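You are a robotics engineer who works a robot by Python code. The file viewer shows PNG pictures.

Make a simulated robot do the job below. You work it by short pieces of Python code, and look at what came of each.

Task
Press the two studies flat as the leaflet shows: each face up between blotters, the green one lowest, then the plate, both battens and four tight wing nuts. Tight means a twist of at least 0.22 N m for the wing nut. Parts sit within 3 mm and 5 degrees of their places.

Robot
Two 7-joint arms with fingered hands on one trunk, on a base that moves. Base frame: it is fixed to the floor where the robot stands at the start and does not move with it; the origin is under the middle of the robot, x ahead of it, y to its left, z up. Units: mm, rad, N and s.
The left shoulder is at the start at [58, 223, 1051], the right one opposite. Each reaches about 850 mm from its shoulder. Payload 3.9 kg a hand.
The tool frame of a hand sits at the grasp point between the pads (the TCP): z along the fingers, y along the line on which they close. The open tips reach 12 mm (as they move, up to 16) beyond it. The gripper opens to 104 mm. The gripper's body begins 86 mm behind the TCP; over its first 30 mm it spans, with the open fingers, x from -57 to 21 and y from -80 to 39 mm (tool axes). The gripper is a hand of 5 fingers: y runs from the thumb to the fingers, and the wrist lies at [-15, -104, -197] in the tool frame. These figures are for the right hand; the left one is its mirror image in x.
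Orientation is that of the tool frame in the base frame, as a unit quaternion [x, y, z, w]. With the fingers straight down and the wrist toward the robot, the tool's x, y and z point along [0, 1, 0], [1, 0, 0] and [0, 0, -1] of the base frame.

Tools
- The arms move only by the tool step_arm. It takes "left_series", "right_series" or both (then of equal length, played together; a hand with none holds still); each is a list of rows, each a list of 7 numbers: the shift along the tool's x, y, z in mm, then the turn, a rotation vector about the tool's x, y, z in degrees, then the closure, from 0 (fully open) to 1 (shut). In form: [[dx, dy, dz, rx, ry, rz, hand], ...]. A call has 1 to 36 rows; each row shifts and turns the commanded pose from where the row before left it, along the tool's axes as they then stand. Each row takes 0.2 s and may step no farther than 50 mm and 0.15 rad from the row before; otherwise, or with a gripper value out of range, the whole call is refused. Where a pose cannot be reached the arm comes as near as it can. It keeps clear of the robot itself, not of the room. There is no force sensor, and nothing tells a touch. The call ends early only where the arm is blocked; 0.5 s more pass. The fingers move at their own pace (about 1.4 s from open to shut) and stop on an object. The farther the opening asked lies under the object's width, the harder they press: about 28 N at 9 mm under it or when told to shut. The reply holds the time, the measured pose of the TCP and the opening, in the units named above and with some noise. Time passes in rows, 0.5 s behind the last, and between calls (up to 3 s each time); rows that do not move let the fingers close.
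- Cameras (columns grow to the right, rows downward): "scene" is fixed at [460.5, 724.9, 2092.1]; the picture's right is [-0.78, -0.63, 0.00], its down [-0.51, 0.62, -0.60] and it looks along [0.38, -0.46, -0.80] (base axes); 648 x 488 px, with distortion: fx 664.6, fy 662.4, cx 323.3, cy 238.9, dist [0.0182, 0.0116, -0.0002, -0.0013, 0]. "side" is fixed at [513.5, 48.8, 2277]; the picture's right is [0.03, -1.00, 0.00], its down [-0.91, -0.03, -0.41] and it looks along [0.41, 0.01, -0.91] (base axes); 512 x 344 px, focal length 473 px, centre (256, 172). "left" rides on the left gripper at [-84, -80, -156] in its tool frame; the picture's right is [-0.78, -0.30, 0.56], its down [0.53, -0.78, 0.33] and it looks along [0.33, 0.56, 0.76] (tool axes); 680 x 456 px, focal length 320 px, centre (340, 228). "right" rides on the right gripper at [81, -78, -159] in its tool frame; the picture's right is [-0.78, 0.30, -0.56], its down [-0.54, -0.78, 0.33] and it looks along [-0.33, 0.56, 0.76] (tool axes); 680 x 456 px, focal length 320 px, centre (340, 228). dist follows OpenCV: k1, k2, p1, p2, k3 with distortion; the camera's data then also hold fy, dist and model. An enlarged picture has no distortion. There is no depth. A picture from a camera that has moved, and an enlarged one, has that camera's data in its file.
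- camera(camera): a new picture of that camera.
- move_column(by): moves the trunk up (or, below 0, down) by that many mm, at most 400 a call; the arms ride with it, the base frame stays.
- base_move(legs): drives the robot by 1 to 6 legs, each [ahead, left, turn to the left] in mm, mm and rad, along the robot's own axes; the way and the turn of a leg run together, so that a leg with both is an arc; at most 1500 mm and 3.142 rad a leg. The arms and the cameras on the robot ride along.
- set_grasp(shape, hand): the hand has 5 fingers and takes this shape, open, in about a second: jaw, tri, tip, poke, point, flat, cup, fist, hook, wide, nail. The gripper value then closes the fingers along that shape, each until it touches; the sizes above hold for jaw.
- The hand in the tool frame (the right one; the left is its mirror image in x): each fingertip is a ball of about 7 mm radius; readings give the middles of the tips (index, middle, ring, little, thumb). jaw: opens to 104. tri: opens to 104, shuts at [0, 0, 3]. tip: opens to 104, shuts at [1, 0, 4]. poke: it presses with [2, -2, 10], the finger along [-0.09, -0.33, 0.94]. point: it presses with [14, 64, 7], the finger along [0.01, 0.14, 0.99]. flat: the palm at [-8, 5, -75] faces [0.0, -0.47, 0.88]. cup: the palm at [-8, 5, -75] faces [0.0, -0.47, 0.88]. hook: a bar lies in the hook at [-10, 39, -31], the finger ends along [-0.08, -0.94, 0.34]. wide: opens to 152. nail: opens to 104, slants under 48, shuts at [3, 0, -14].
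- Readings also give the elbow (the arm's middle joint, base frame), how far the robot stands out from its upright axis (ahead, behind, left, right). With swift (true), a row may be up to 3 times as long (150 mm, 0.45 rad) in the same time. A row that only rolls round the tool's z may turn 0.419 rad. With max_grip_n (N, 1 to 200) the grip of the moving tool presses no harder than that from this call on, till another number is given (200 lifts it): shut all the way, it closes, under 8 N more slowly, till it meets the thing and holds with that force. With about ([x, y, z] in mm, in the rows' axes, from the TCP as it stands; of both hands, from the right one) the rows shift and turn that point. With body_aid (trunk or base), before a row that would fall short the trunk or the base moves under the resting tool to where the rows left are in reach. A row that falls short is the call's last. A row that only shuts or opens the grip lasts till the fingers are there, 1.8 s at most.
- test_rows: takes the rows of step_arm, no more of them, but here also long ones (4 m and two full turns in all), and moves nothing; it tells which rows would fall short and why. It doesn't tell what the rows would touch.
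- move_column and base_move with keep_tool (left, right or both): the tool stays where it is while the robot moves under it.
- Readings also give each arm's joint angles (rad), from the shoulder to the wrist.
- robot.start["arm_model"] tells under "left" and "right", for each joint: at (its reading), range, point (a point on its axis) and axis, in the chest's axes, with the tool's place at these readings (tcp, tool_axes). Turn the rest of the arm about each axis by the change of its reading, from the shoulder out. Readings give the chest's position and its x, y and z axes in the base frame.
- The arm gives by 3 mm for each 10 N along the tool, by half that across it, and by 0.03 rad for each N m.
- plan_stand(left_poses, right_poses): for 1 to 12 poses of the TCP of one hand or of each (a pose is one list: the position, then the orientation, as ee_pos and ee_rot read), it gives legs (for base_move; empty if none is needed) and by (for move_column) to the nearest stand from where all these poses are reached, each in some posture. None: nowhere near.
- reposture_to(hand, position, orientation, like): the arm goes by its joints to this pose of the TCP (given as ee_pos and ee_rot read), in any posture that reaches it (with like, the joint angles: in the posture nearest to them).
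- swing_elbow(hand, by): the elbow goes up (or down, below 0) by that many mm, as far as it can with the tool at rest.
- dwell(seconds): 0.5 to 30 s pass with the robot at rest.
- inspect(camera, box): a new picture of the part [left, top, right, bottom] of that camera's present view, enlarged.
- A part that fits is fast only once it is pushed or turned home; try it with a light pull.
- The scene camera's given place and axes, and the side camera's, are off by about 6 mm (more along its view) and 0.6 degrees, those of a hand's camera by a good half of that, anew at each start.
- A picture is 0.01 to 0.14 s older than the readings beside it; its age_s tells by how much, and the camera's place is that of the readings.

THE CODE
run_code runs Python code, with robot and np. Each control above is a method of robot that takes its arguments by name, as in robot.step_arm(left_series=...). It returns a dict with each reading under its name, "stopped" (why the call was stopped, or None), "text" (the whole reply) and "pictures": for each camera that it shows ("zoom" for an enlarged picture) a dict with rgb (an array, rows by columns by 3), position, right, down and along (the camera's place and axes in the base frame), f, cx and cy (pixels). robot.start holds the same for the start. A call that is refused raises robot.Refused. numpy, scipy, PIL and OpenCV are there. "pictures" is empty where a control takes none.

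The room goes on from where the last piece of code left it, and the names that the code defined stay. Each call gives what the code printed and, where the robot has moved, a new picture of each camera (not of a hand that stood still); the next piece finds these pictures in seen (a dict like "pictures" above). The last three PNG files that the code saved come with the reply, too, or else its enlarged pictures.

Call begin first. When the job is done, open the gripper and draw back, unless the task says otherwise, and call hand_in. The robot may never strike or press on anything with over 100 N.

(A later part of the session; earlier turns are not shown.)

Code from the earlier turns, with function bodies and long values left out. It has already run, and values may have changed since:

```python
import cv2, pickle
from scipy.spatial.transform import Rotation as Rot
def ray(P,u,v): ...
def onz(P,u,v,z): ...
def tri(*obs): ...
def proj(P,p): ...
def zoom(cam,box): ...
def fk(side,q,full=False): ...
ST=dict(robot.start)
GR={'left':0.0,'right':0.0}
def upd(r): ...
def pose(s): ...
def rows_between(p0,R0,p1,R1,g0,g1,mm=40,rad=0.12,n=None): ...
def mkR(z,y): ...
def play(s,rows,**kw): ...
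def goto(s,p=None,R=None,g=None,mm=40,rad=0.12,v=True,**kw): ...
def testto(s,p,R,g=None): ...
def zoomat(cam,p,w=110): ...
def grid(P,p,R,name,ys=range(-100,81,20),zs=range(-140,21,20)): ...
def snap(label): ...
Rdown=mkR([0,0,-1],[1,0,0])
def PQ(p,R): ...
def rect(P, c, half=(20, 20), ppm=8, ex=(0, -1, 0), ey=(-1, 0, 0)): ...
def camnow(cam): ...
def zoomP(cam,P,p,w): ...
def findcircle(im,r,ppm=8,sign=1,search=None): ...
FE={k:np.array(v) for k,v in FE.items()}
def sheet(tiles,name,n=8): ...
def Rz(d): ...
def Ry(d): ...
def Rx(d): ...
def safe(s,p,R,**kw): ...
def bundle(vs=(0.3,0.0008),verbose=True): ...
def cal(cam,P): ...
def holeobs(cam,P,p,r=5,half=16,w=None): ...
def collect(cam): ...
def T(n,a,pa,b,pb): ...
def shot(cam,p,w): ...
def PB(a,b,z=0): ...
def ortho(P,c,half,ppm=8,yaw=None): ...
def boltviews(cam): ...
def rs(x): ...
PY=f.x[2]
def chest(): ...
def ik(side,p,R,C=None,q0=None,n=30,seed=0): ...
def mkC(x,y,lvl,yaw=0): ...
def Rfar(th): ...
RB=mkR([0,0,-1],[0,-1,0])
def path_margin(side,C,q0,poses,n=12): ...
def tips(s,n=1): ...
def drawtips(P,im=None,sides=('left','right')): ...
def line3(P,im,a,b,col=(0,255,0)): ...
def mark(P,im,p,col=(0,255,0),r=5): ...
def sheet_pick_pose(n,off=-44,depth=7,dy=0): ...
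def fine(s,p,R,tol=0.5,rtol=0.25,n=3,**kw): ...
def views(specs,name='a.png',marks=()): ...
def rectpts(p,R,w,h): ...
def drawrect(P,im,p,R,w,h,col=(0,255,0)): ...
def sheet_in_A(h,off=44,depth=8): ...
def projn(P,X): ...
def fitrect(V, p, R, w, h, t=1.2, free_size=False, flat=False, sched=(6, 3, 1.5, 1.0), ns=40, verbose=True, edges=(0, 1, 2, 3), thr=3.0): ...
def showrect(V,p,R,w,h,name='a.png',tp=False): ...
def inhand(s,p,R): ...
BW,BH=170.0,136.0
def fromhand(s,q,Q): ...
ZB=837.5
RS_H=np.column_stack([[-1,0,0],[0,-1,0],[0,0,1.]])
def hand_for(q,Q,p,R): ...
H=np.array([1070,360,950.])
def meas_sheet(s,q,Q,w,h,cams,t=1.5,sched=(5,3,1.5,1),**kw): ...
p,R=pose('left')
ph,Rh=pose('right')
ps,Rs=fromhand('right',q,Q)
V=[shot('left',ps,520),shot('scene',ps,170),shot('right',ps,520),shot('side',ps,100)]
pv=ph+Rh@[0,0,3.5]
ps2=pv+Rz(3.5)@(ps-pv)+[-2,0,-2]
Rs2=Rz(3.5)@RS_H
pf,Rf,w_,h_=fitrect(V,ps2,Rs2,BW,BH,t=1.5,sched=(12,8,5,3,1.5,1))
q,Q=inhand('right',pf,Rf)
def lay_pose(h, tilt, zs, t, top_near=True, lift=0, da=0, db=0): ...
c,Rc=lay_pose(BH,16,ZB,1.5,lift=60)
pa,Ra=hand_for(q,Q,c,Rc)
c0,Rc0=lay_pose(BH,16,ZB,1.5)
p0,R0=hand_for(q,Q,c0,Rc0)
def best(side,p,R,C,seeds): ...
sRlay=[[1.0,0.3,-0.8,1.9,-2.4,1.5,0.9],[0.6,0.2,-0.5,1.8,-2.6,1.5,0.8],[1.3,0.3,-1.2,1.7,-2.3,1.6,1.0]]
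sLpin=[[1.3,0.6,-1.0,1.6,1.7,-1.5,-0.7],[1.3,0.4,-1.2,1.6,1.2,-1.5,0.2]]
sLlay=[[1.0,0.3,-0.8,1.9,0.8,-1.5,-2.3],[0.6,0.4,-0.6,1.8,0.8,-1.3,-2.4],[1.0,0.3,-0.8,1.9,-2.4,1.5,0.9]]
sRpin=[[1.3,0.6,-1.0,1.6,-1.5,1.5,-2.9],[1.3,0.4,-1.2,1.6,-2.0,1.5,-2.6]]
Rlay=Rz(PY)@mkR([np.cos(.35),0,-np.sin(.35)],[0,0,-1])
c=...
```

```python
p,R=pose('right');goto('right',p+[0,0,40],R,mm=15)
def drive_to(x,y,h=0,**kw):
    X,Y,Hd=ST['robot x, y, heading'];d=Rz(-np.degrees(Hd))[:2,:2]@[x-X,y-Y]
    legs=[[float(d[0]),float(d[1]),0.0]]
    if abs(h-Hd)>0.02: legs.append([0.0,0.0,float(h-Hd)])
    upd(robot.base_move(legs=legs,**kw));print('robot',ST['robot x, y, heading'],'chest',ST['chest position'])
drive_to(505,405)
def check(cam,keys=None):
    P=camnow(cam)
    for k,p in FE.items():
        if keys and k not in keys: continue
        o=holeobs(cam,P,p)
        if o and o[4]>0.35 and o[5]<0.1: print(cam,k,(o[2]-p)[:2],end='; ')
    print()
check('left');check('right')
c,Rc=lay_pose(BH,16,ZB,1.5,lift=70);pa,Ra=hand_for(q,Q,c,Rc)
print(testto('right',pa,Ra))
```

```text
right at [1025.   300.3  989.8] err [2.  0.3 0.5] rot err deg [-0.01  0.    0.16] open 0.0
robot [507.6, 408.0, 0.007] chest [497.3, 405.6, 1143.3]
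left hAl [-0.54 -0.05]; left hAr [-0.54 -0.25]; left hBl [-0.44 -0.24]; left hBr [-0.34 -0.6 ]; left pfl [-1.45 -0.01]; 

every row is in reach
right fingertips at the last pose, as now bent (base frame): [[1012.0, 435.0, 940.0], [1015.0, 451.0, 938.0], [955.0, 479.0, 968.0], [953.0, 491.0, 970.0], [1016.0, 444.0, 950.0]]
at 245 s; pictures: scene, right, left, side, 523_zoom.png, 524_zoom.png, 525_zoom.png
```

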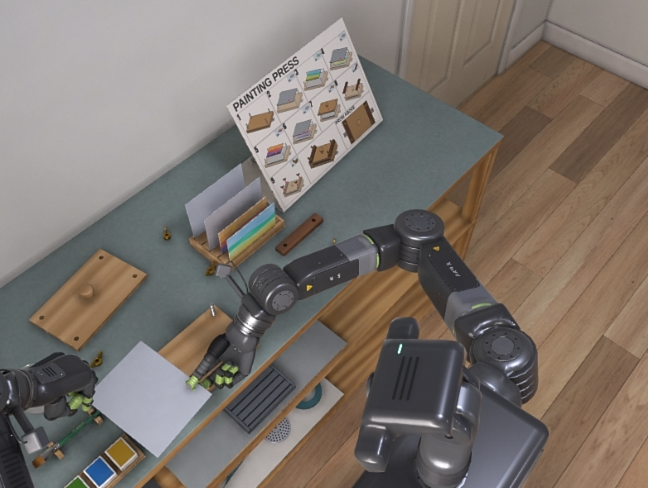

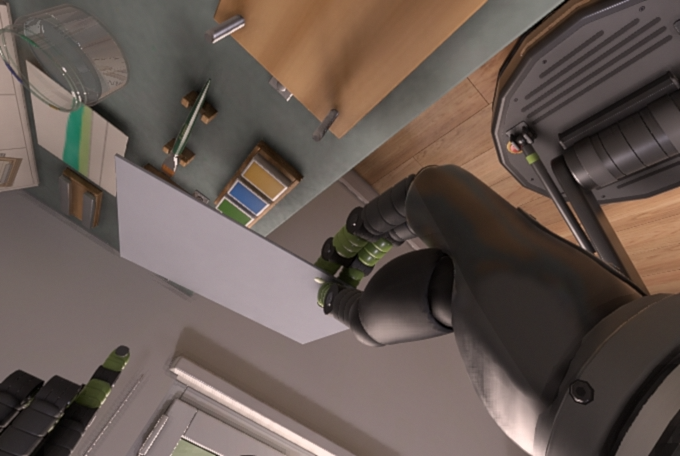

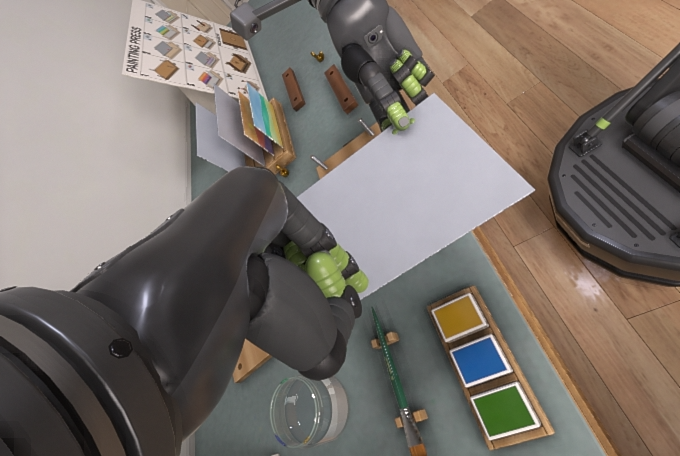

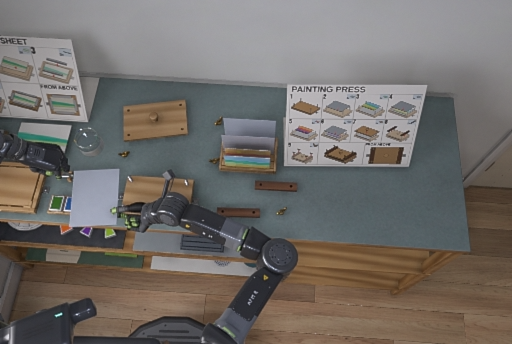

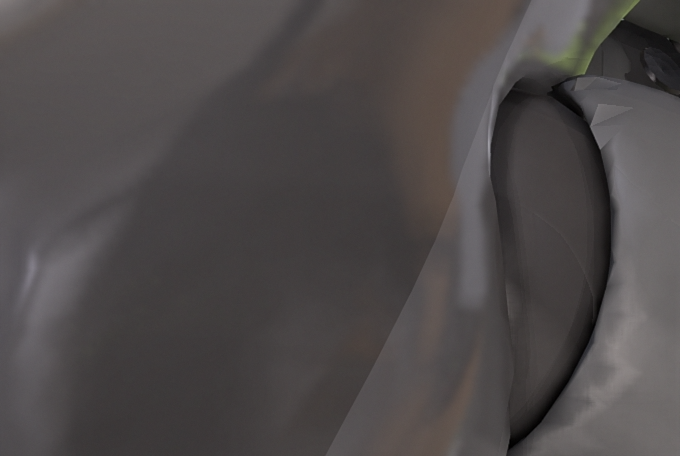

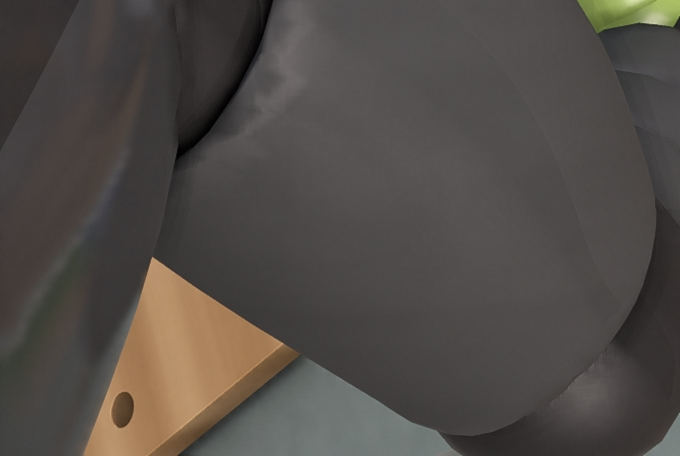

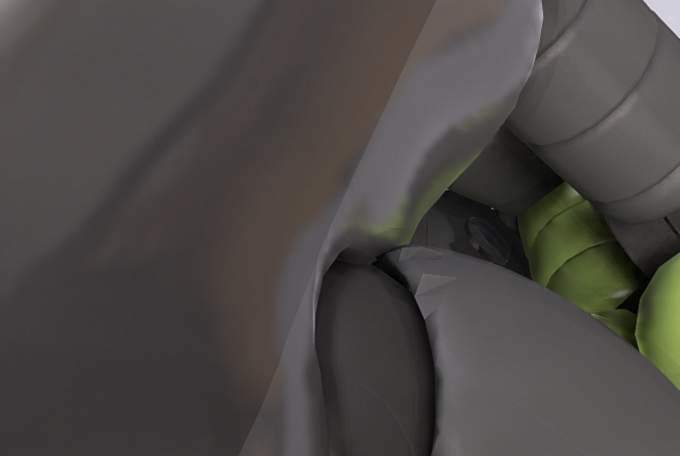

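```python
safe('left',[1050,640,1110],RB)
safe('right',pa+[0,0,30],Ra,mm=20,rad=0.09)
goto('right',pa,Ra,mm=15)
RPL=Rz(20)@RB
safe('left',PB(75,80,1000),RPL)
upd(robot.dwell(seconds=0.5))
pf,Rf,q,Q,V=meas_sheet('right',q,Q,BW,BH,['left','scene','right','side'],sched=(7,5,3,1.5,1))
print(q,'err',pf-c,np.degrees(Rot.from_matrix(Rf@Rc.T).as_rotvec()),ST['right_joint angles'],ST['left_joint angles'])
```

```text
left at [1049.9  639.2 1110.6] err [-0.1 -0.8  0.6] rot err deg [ 0.    0.11 -0.11] open 0.1
right at [1012.8  443.8  973.1] err [ 0.69 -0.29 -1.05] rot err deg [-0.09 -0.03  0.03] open 0.0
right at [1010.1  444.8  945.6] err [-2.01  0.71  1.45] rot err deg [-0.09 -0.03  0.03] open 0.0
left at [1145.6  470.9  997.5] err [ 1.67 -0.71 -2.5 ] rot err deg [-0.15  0.21  0.28] open 0.1
fit [1067.58  398.09  928.55] size 170.0 136.0 inliers [[40, 0, 0, 40], [40, 40, 34, 40], [40, 22, 29, 12], [40, 40, 31, 40]] med 0.12
[37.03 -1.31 66.09] err [-0.67  2.96  0.86] [0.91 0.08 0.55] [1.567, 0.045, -1.609, 1.693, -2.224, 1.721, 1.733] [1.539, 0.272, -1.07, 0.859, 1.595, -1.358, -0.698]
at 254 s; pictures: scene, right, left, side, a.png
```

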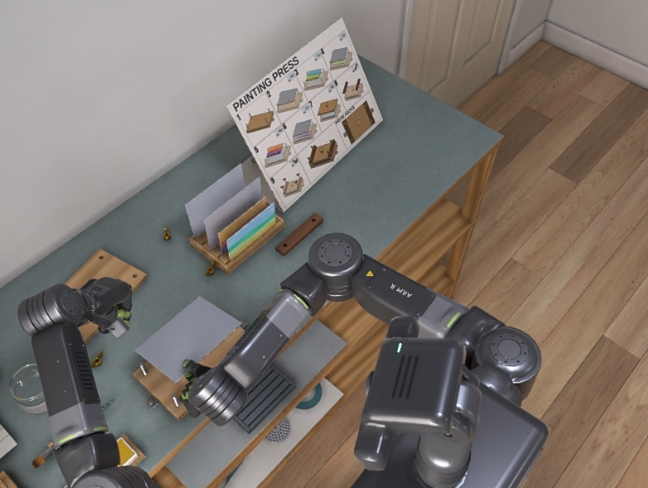

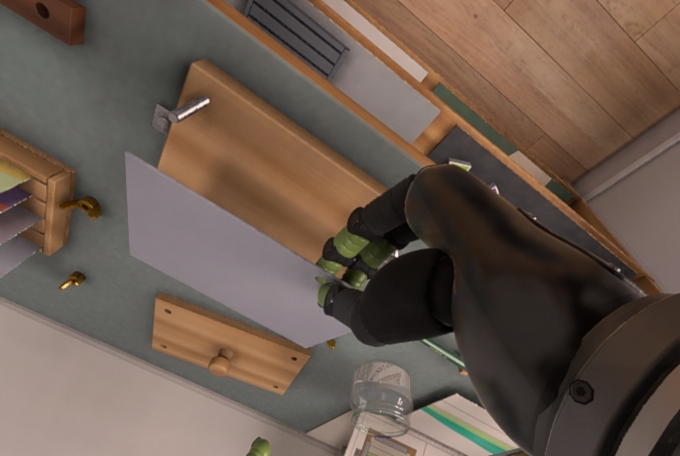

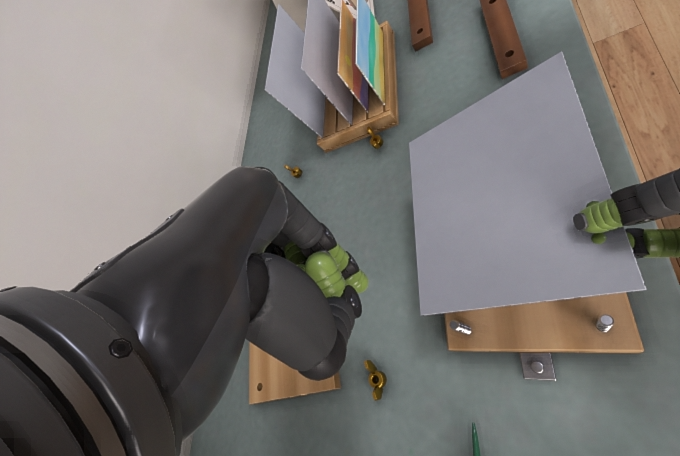

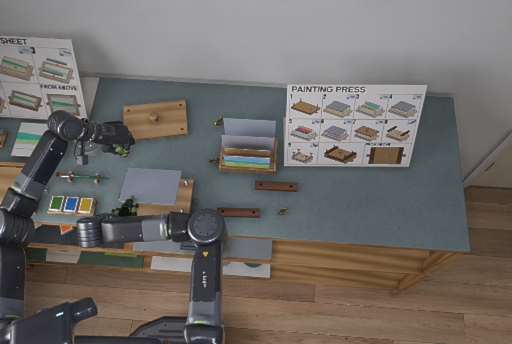

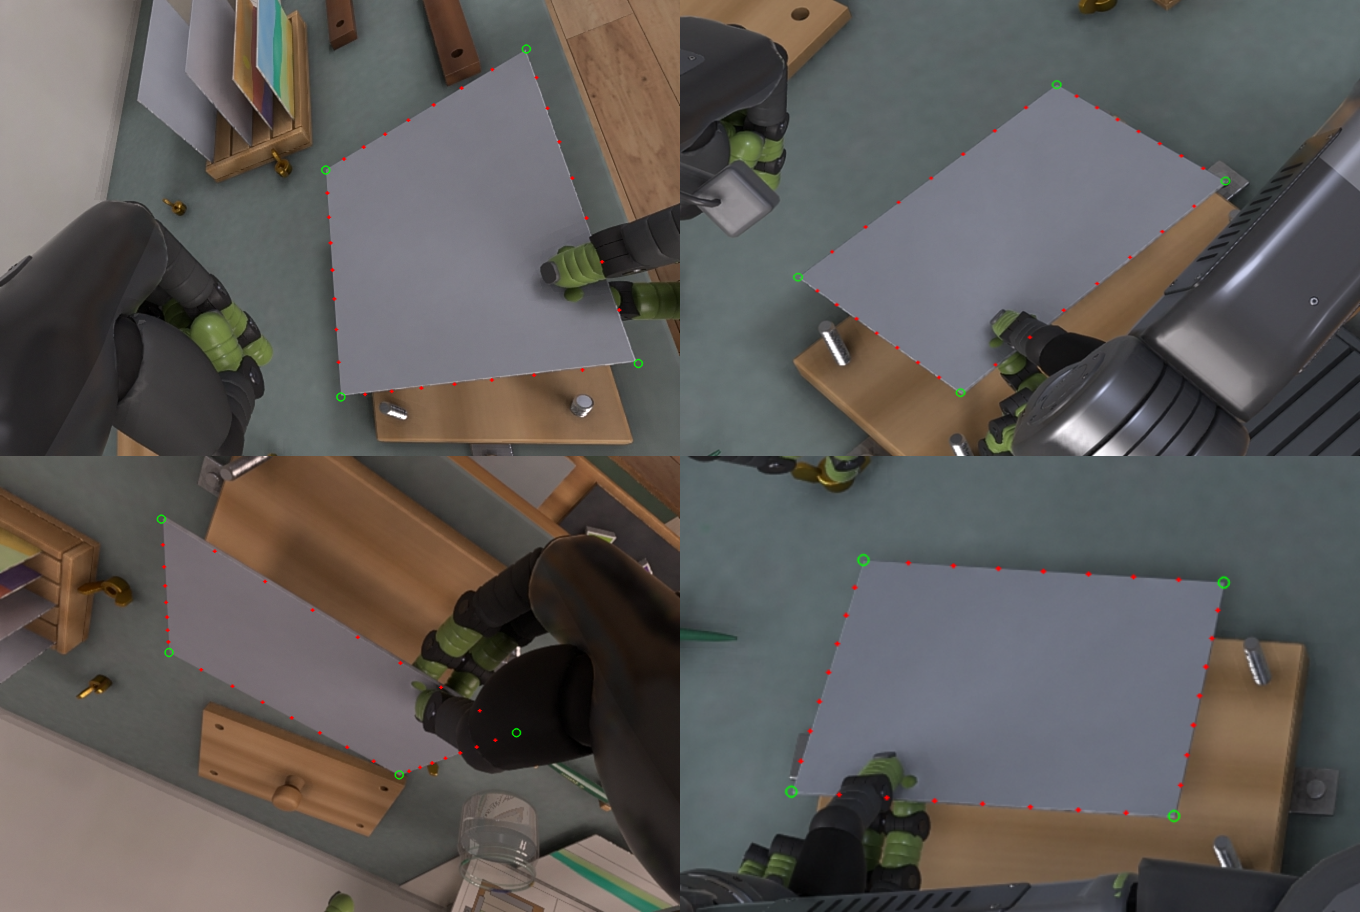

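```python
def servo_sheet(s,q,Q,w,h,c,Rc,cams,t=1.5,mm=8):
    pa,Ra=hand_for(q,Q,c,Rc)
    goto(s,pa,Ra,mm=mm,rad=0.04,v=False)
    upd(robot.dwell(seconds=0.5))
    pf,Rf,q,Q,V=meas_sheet(s,q,Q,w,h,cams,t=t,sched=(4,2.5,1.5,1))
    print('  hand err',pose(s)[0]-pa,'sheet err (a,b,z)',Rz(PY).T@(pf-c),'rot',np.degrees(Rot.from_matrix(Rz(PY).T@Rf@Rc.T@Rz(PY)).as_rotvec()))
    return pf,Rf,q,Q
for lift in (45,20,5):
    c,Rc=lay_pose(BH,16,ZB,1.5,lift=lift)
    pf,Rf,q,Q=servo_sheet('right',q,Q,BW,BH,c,Rc,['left','scene','right','side'])
```

```text
fit [1068.41  396.5   902.49] size 170.0 136.0 inliers [[21, 0, 36, 31], [40, 40, 32, 39], [40, 25, 26, 37], [40, 34, 26, 40]] med 0.13
  hand err [ 1.2   0.65 -0.31] sheet err (a,b,z) [ 0.09  1.39 -0.19] rot [ 0.99 -0.14  0.15]
fit [1067.35  394.76  877.39] size 170.0 136.0 inliers [[24, 0, 36, 12], [40, 40, 36, 40], [0, 6, 4, 29], [40, 39, 25, 37]] med 0.13
  hand err [-2.52 -0.44 -0.08] sheet err (a,b,z) [-0.88 -0.4  -0.3 ] rot [-0.21  0.3   0.09]
fit [1067.95  394.61  866.14] size 170.0 136.0 inliers [[31, 0, 32, 37], [40, 40, 37, 37], [40, 1, 32, 10], [40, 39, 31, 37]] med 0.16
  hand err [-0.09 -0.   -0.25] sheet err (a,b,z) [-0.28 -0.52  3.46] rot [-3.61  0.17  0.29]
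at 259 s; pictures: scene, right, side, a.png
```

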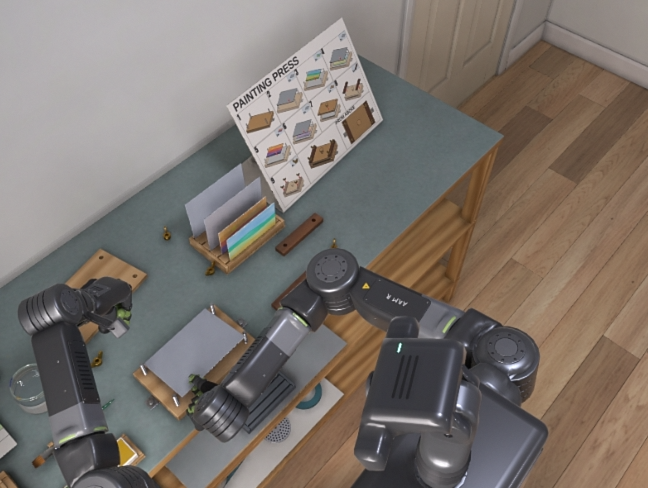

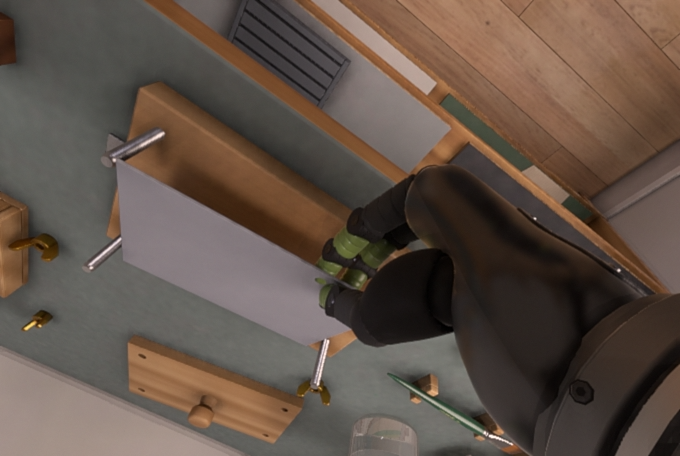

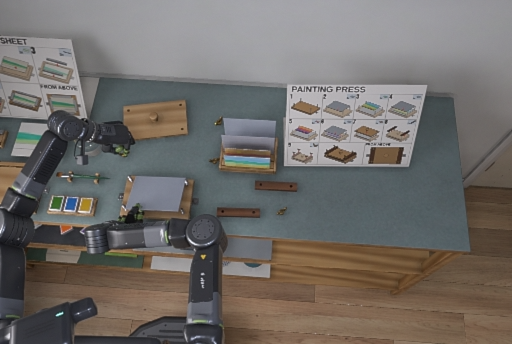

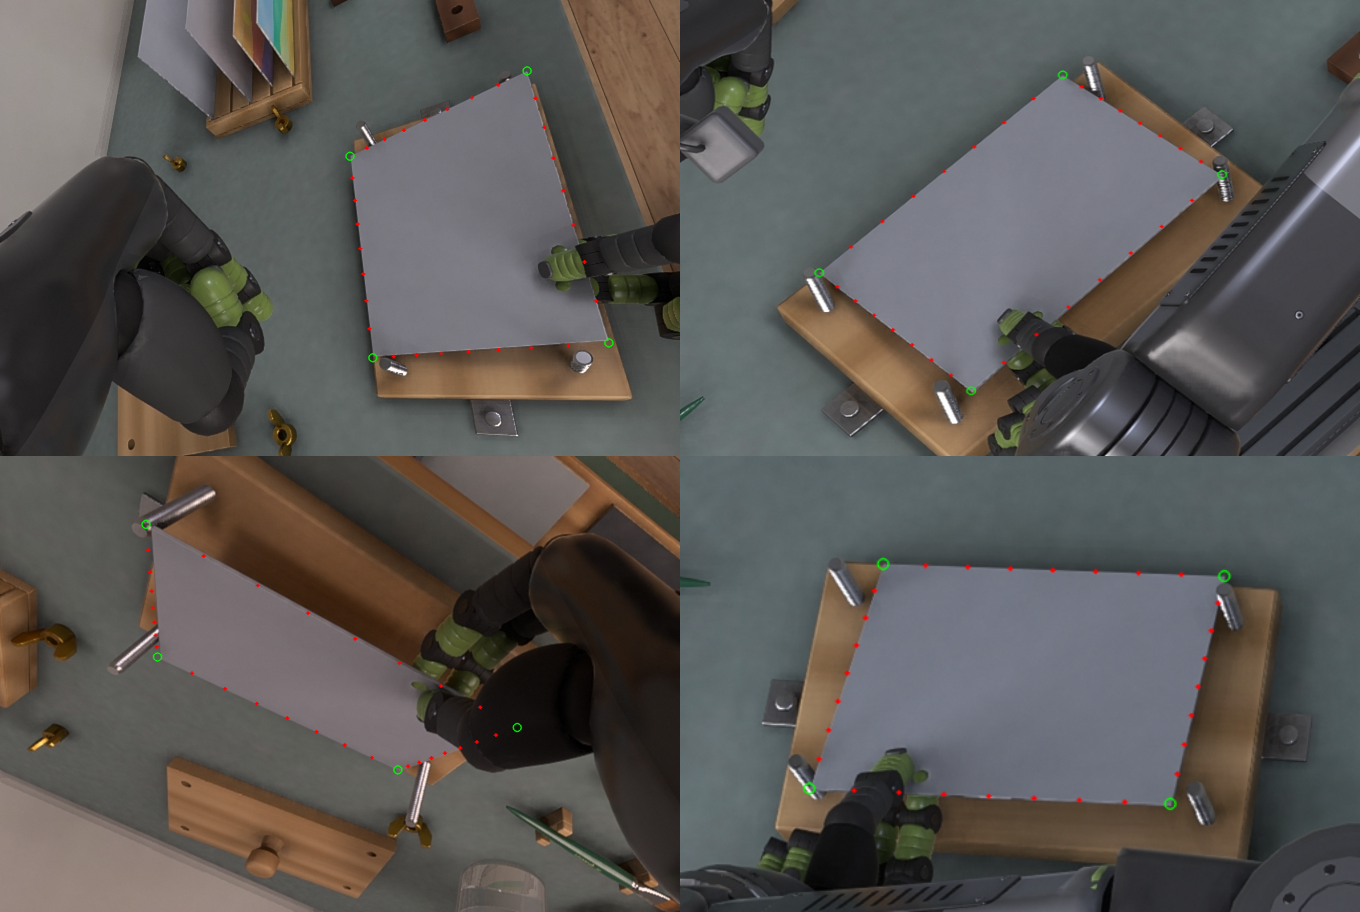

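```python
print(ST['right_fingertips'],ST['right_elbow'],pose('right'))
ps,Rs=fromhand('right',q,Q)
V=[shot('left',ps,400),shot('scene',ps,150),shot('right',ps,520),shot('side',ps,90)]
for nm,VV in [('fixed',[V[1],V[3]]),('left+fixed',[V[0],V[1],V[3]]),('left',[V[0]]),('right',[V[2]])]:
    a_,b_,_,_=fitrect(VV,c,Rc,BW,BH,t=1.5,sched=(8,6,4,3,2,1.5,1))
    print(nm,Rz(PY).T@(a_-c),np.degrees(Rot.from_matrix(Rz(PY).T@b_@Rc.T@Rz(PY)).as_rotvec()))
pp=pose('right')[0]
views([('left',pp+[-25,0,-15],200),('right',PB(-50,-93,875),160)])
```

```text
[[9.1, 5.1, 3.0], [-10.5, 4.8, 3.1], [-25.2, -3.7, -65.9], [-37.0, -5.3, -70.7], [-1.1, -6.0, 2.1]] [860.1, 191.5, 1085.3] (array([1010.8,  442. ,  878.1]), array([[-0.14, -0.32,  0.94],
       [-0.99, -0.04, -0.16],
       [ 0.09, -0.94, -0.31]]))
fit [1068.26  394.62  865.38] size 170.0 136.0 inliers [[40, 40, 37, 40], [40, 40, 30, 37]] med 0.05
fixed [ 0.03 -0.5   2.69] [-3.59  0.11  0.24]
fit [1068.07  394.6   865.72] size 170.0 136.0 inliers [[15, 0, 35, 35], [40, 40, 37, 40], [40, 40, 28, 37]] med 0.11
left+fixed [-0.16 -0.53  3.03] [-3.64  0.14  0.27]
fit [1067.89  393.32  864.6 ] size 170.0 136.0 inliers [[40, 40, 35, 37]] med 0.05
left [-0.28 -1.81  1.92] [-3.44  0.04  0.33]
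fit [1069.12  396.16  865.38] size 170.0 136.0 inliers [[40, 22, 34, 37]] med 0.06
right [0.82 1.08 2.69] [-3.56  0.02  0.46]
at 259 s; pictures: a.png
```

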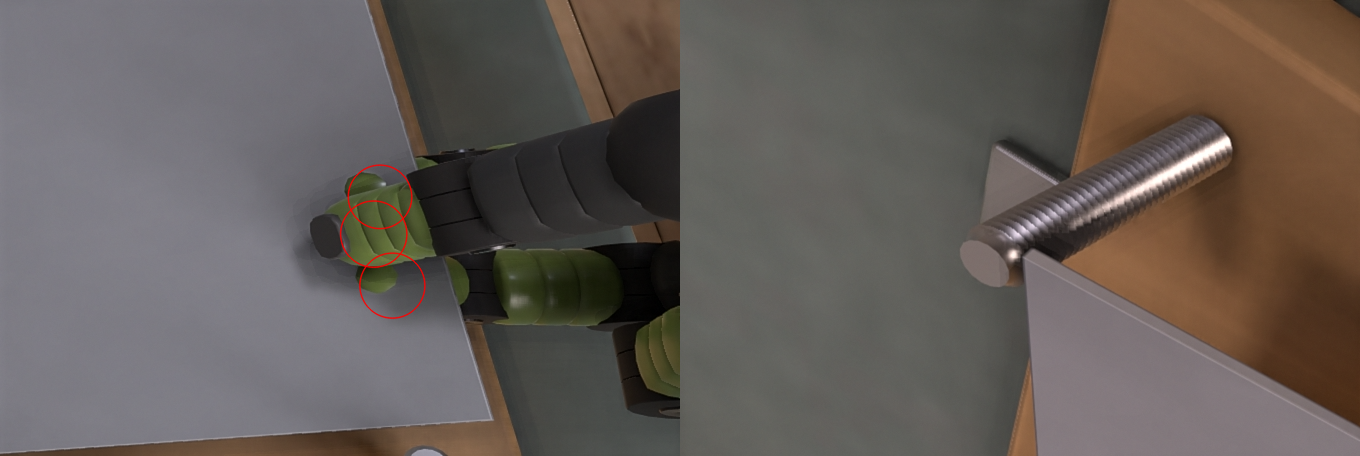

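```python
a_,b_,_,_=fitrect([V[1],V[3]],c,Rc,BW,BH,t=1.5,sched=(8,6,4,3,2,1.5,1));q,Q=inhand('right',a_,b_)
c,Rc=lay_pose(BH,16,ZB,1.5,lift=-0.5)
pf,Rf,q,Q=servo_sheet('right',q,Q,BW,BH,c,Rc,['left','scene','side'],mm=3)
def corners_press(p,R,w,h,t=0):
    return np.array([Rz(PY).T@(x-t*R[:,2]-PB(0,0,0)) for x in rectpts(p,R,w,h)])
print(corners_press(pf,Rf,BW,BH,1.5))
pin=PB(58,25,0);pin[2]=ZB+1.5+10*np.tan(np.radians(16))+7/np.cos(np.radians(16))
print(ST['left_fingertips'],pin)
def pin_pose(s,ball,R):
    off=np.array([2.0 if s=='right' else -2.0,0.1,3.0]);return ball-R@off
safe('left',pin_pose('left',pin+[0,0,25],RPL),RPL,mm=20)
views([('scene',pin,108),('right',pin,200)],'b.png')
```

```text
fit [1068.26  394.62  865.38] size 170.0 136.0 inliers [[40, 40, 37, 40], [40, 40, 30, 37]] med 0.05
fit [1069.12  394.65  859.3 ] size 170.0 136.0 inliers [[40, 0, 36, 29], [40, 40, 36, 40], [40, 40, 31, 37]] med 0.11
  hand err [ 1.68 -0.97  0.23] sheet err (a,b,z) [ 0.89 -0.43  2.11] rot [-0.22 -0.94 -0.16]
[[ 68.97 -85.69 840.5 ]
 [ 69.45  84.3  839.85]
 [-61.87  84.82 875.19]
 [-62.36 -85.18 875.84]]
[[-3.0, 1.1, 3.3], [9.6, -3.9, -46.7], [25.0, -6.9, -54.6], [36.9, -8.3, -60.5], [-5.7, -3.1, -41.1]] [1124.33  417.48  849.15]
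left at [1125.7  419.3  878. ] err [-0.48  1.04  0.85] rot err deg [ 0.04 -0.23 -0.3 ] open 0.1
at 262 s; pictures: scene, right, left, side, a.png, b.png
```

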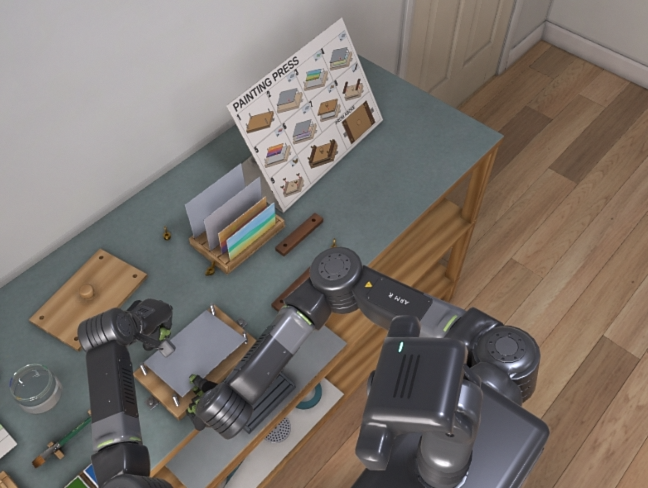

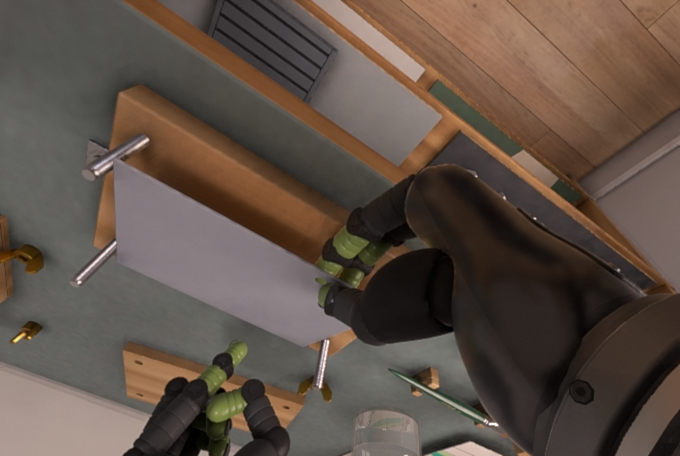

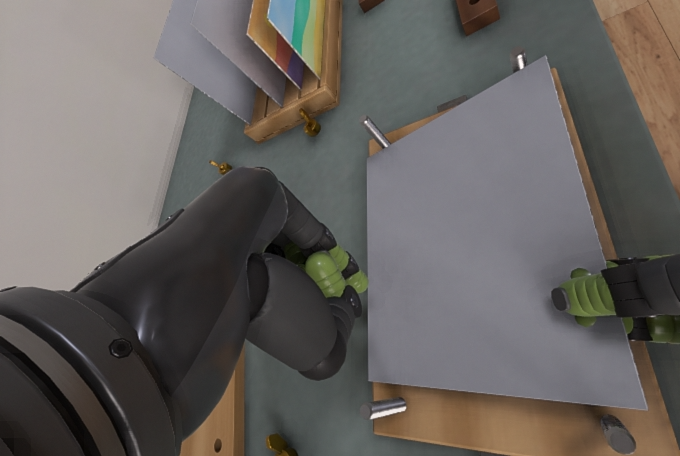

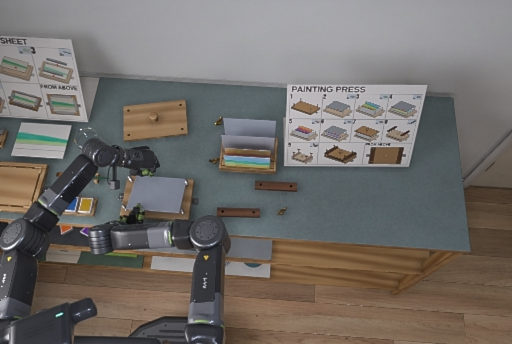

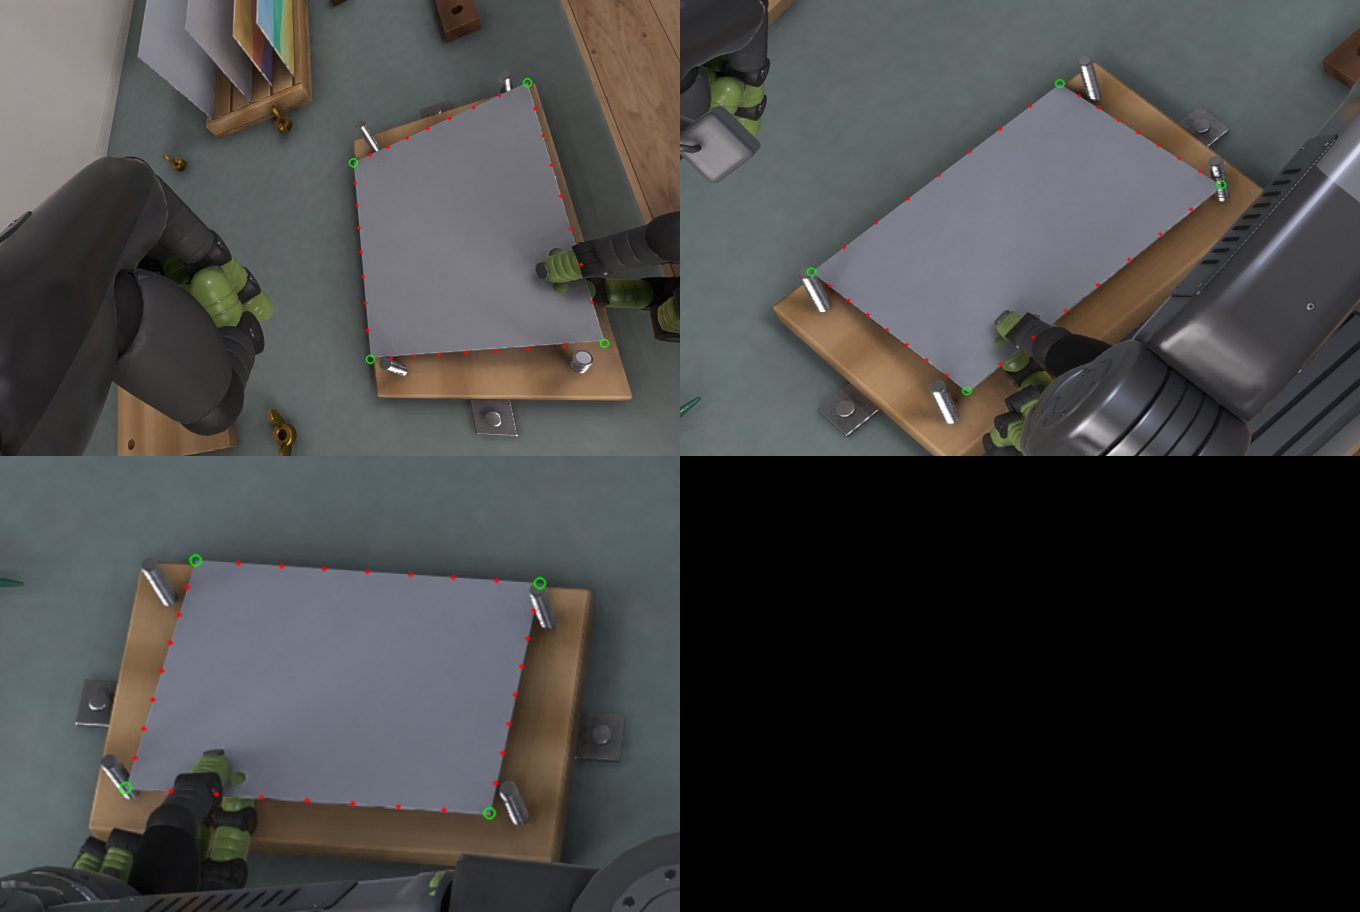

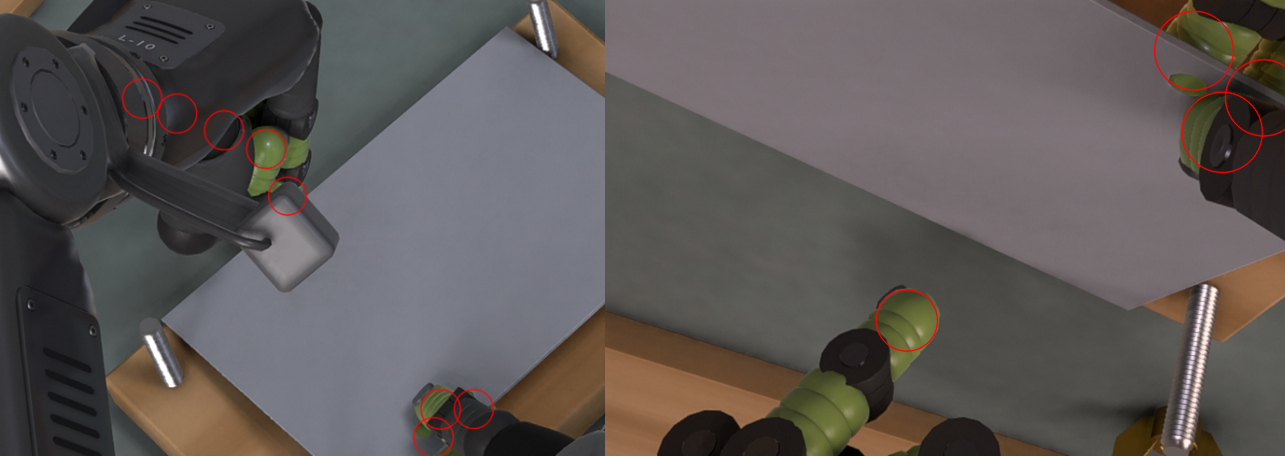

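```python
ZB=839.5
def rel(s,d,mm=3,**kw):
    p,R=pose(s);return goto(s,p+np.array(d,float),R,mm=mm,v=False,**kw)
rel('right',Rz(PY)@[-1.2,0.4,0])
def pin_ball(h,zs,t,tilt,b=0,inset=7,press=2.0):
    th=np.radians(tilt);a=h/2-inset+7*np.sin(th)
    return PB(a,b,zs+t+inset*np.tan(th)+7*np.cos(th)-press)
ball=pin_ball(BH,ZB,1.5,15,b=25);pp=pin_pose('left',ball,RPL)
goto('left',pp+[0,0,7],RPL,mm=8);fine('left',pp+[0,0,7],RPL,n=2)
pf,Rf,q,Q,V=meas_sheet('right',q,Q,BW,BH,['left','scene','side'],sched=(3,1.5,1));print(corners_press(pf,Rf,BW,BH,1.5))
goto('left',pp,RPL,mm=2.5);print(ST['left_fingertips'][0])
pf,Rf,q,Q,V=meas_sheet('right',q,Q,BW,BH,['left','scene','side'],sched=(3,1.5,1));print(corners_press(pf,Rf,BW,BH,1.5))
views([('left',ball,150),('right',ball,120)],'b.png')
```

```text
left at [1132.   417.3  857.5] err [ 1.02 -0.73 -0.14] rot err deg [-0.02  0.11  0.51] open 0.1
left fine [1130.3  417.   858. ] err [-0.68 -1.03  0.36] rot [-0.04  0.23  0.04]
fit [1067.01  393.53  858.76] size 170.0 136.0 inliers [[0, 0, 32, 34], [37, 40, 35, 39], [26, 40, 31, 38]] med 0.07
[[ 66.17 -87.53 840.22]
 [ 68.42  82.46 840.06]
 [-63.16  84.23 874.4 ]
 [-65.41 -85.75 874.56]]
left at [1132.   416.4  854.3] err [ 1.02 -1.63  3.66] rot err deg [ 0.06 -0.34  0.04] open 0.1
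[-1.1, 0.1, 3.0]
fit [1067.37  393.62  858.36] size 170.0 136.0 inliers [[35, 6, 30, 33], [28, 40, 37, 38], [29, 39, 33, 37]] med 0.07
[[ 66.66 -87.36 840.04]
 [ 68.71  82.63 839.72]
 [-62.94  84.28 873.79]
 [-64.99 -85.71 874.11]]
at 266 s; pictures: scene, left, side, a.png, b.png
```

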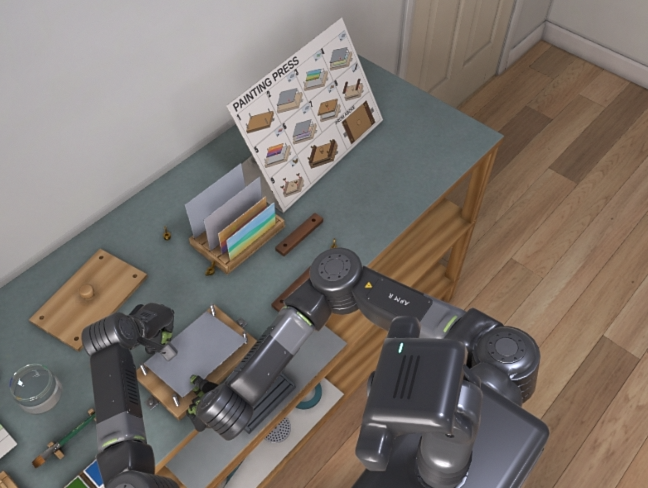

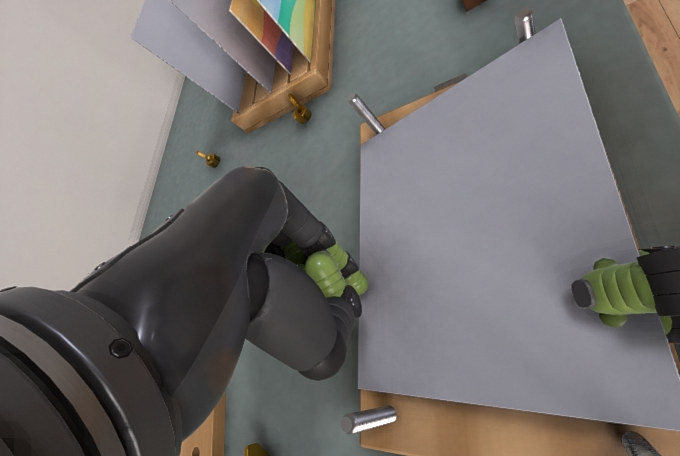

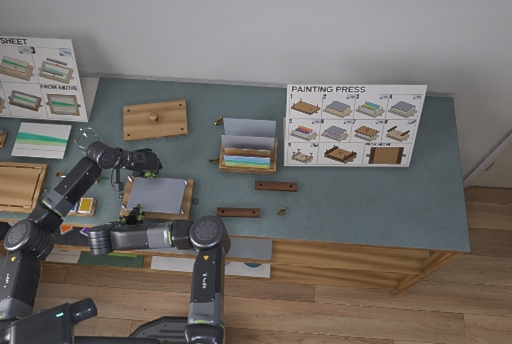

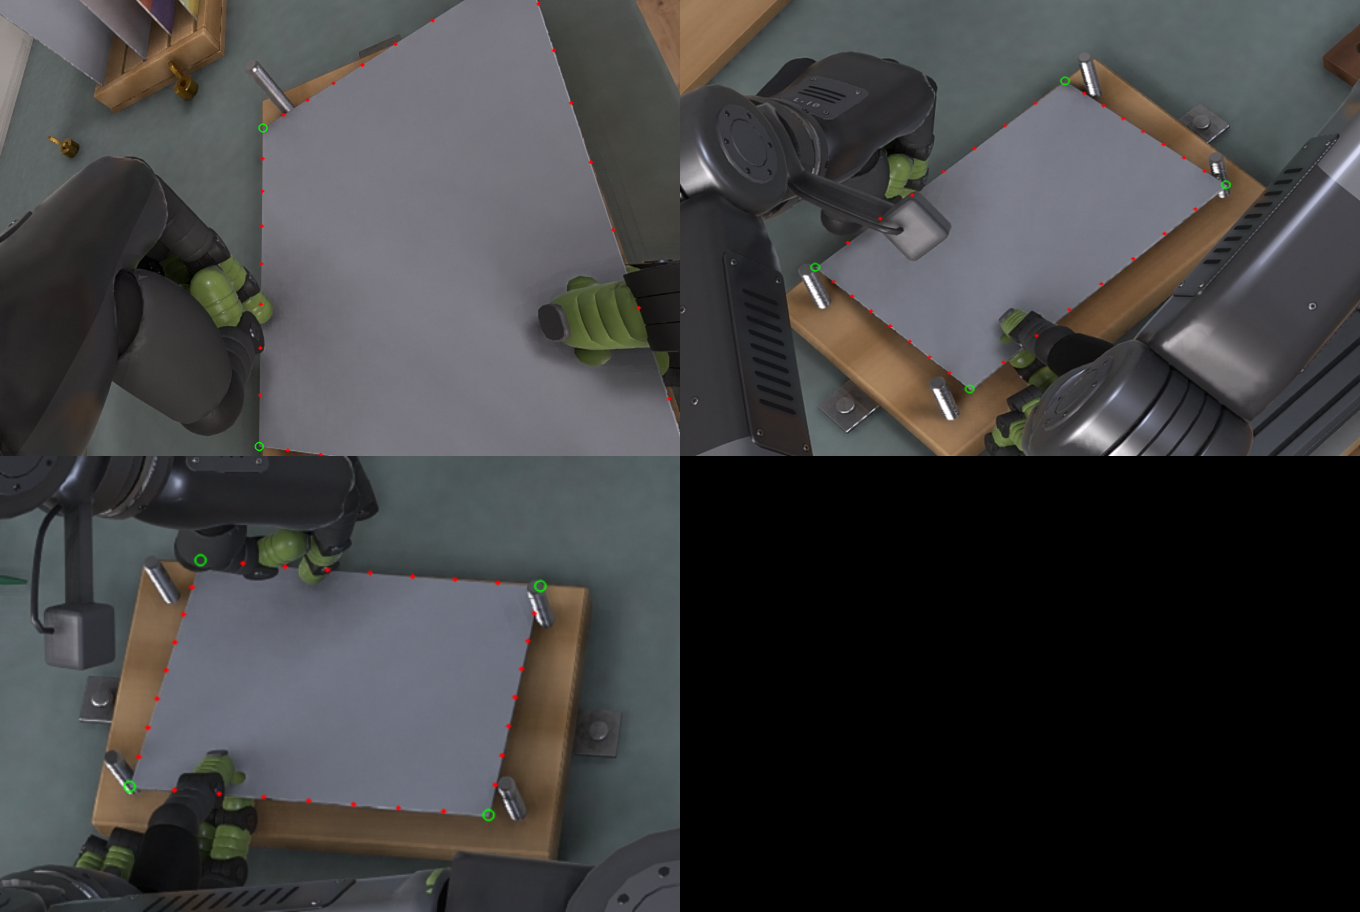

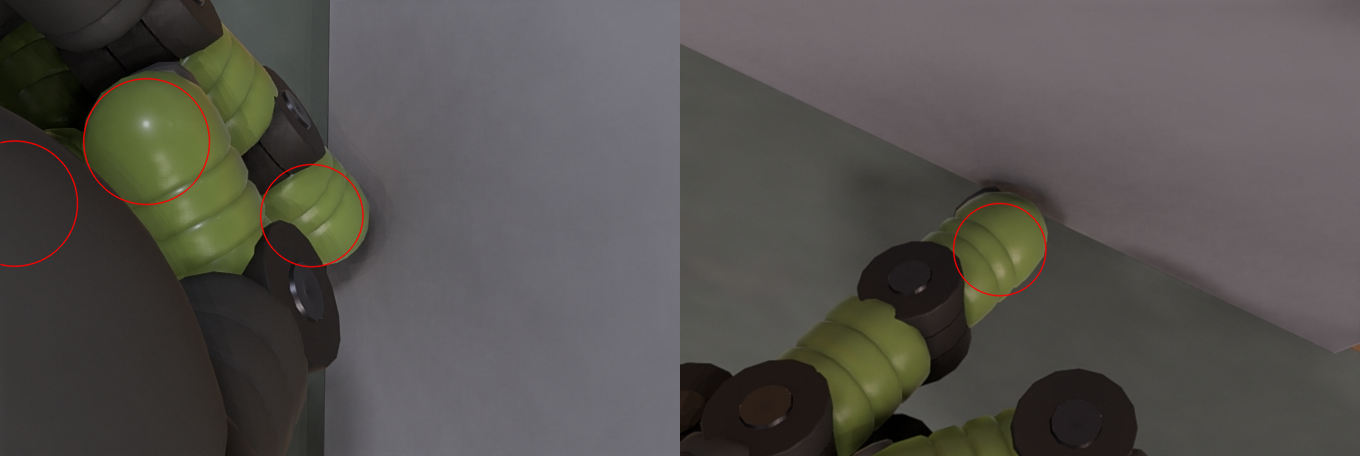

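```python
def row(s,d=(0,0,0),r=(0,0,0),g=None,n=1,**kw):
    p,R=pose(s);g=GR[s] if g is None else g
    return play(s,[[*map(float,R.T@np.array(d,float)/n),*map(float,R.T@np.array(r,float)/n),g]]*n,**kw)
for i in range(4):
    row('left',[0,0,2]);print(pose('left')[0],ST['left_fingertips'][0])
p0,R0=pose('right');print(p0)
row('right',Rz(PY)@[-0.6,1.0,0],[0,0,0.7]);p1,R1=pose('right');print(Rz(PY).T@(p1-p0),np.degrees(Rot.from_matrix(R1@R0.T).as_rotvec()))
pf,Rf,q,Q,V=meas_sheet('right',q,Q,BW,BH,['left','scene','side'],sched=(3,1.5,1));print(corners_press(pf,Rf,BW,BH,1.5))
```

```text
[1132.   417.1  854.2] [-1.1, 0.1, 3.0]
[1132.4  417.5  854.5] [-1.6, 1.8, 4.7]
[1131.8  416.3  857.1] [-2.3, 1.7, 2.2]
[1131.6  416.5  858.2] [-2.6, -0.4, 2.4]
[1010.7  442.5  873.3]
[-0.78  1.76 -0.6 ] [-0.06  0.06  0.65]
fit [1067.87  395.58  859.1 ] size 170.0 136.0 inliers [[30, 0, 27, 35], [32, 39, 36, 40], [29, 39, 34, 36]] med 0.08
[[ 68.78 -83.91 840.12]
 [ 68.78  85.97 846.39]
 [-64.14  84.91 875.15]
 [-64.14 -84.98 868.87]]
at 269 s; pictures: scene, left, side, a.png
```

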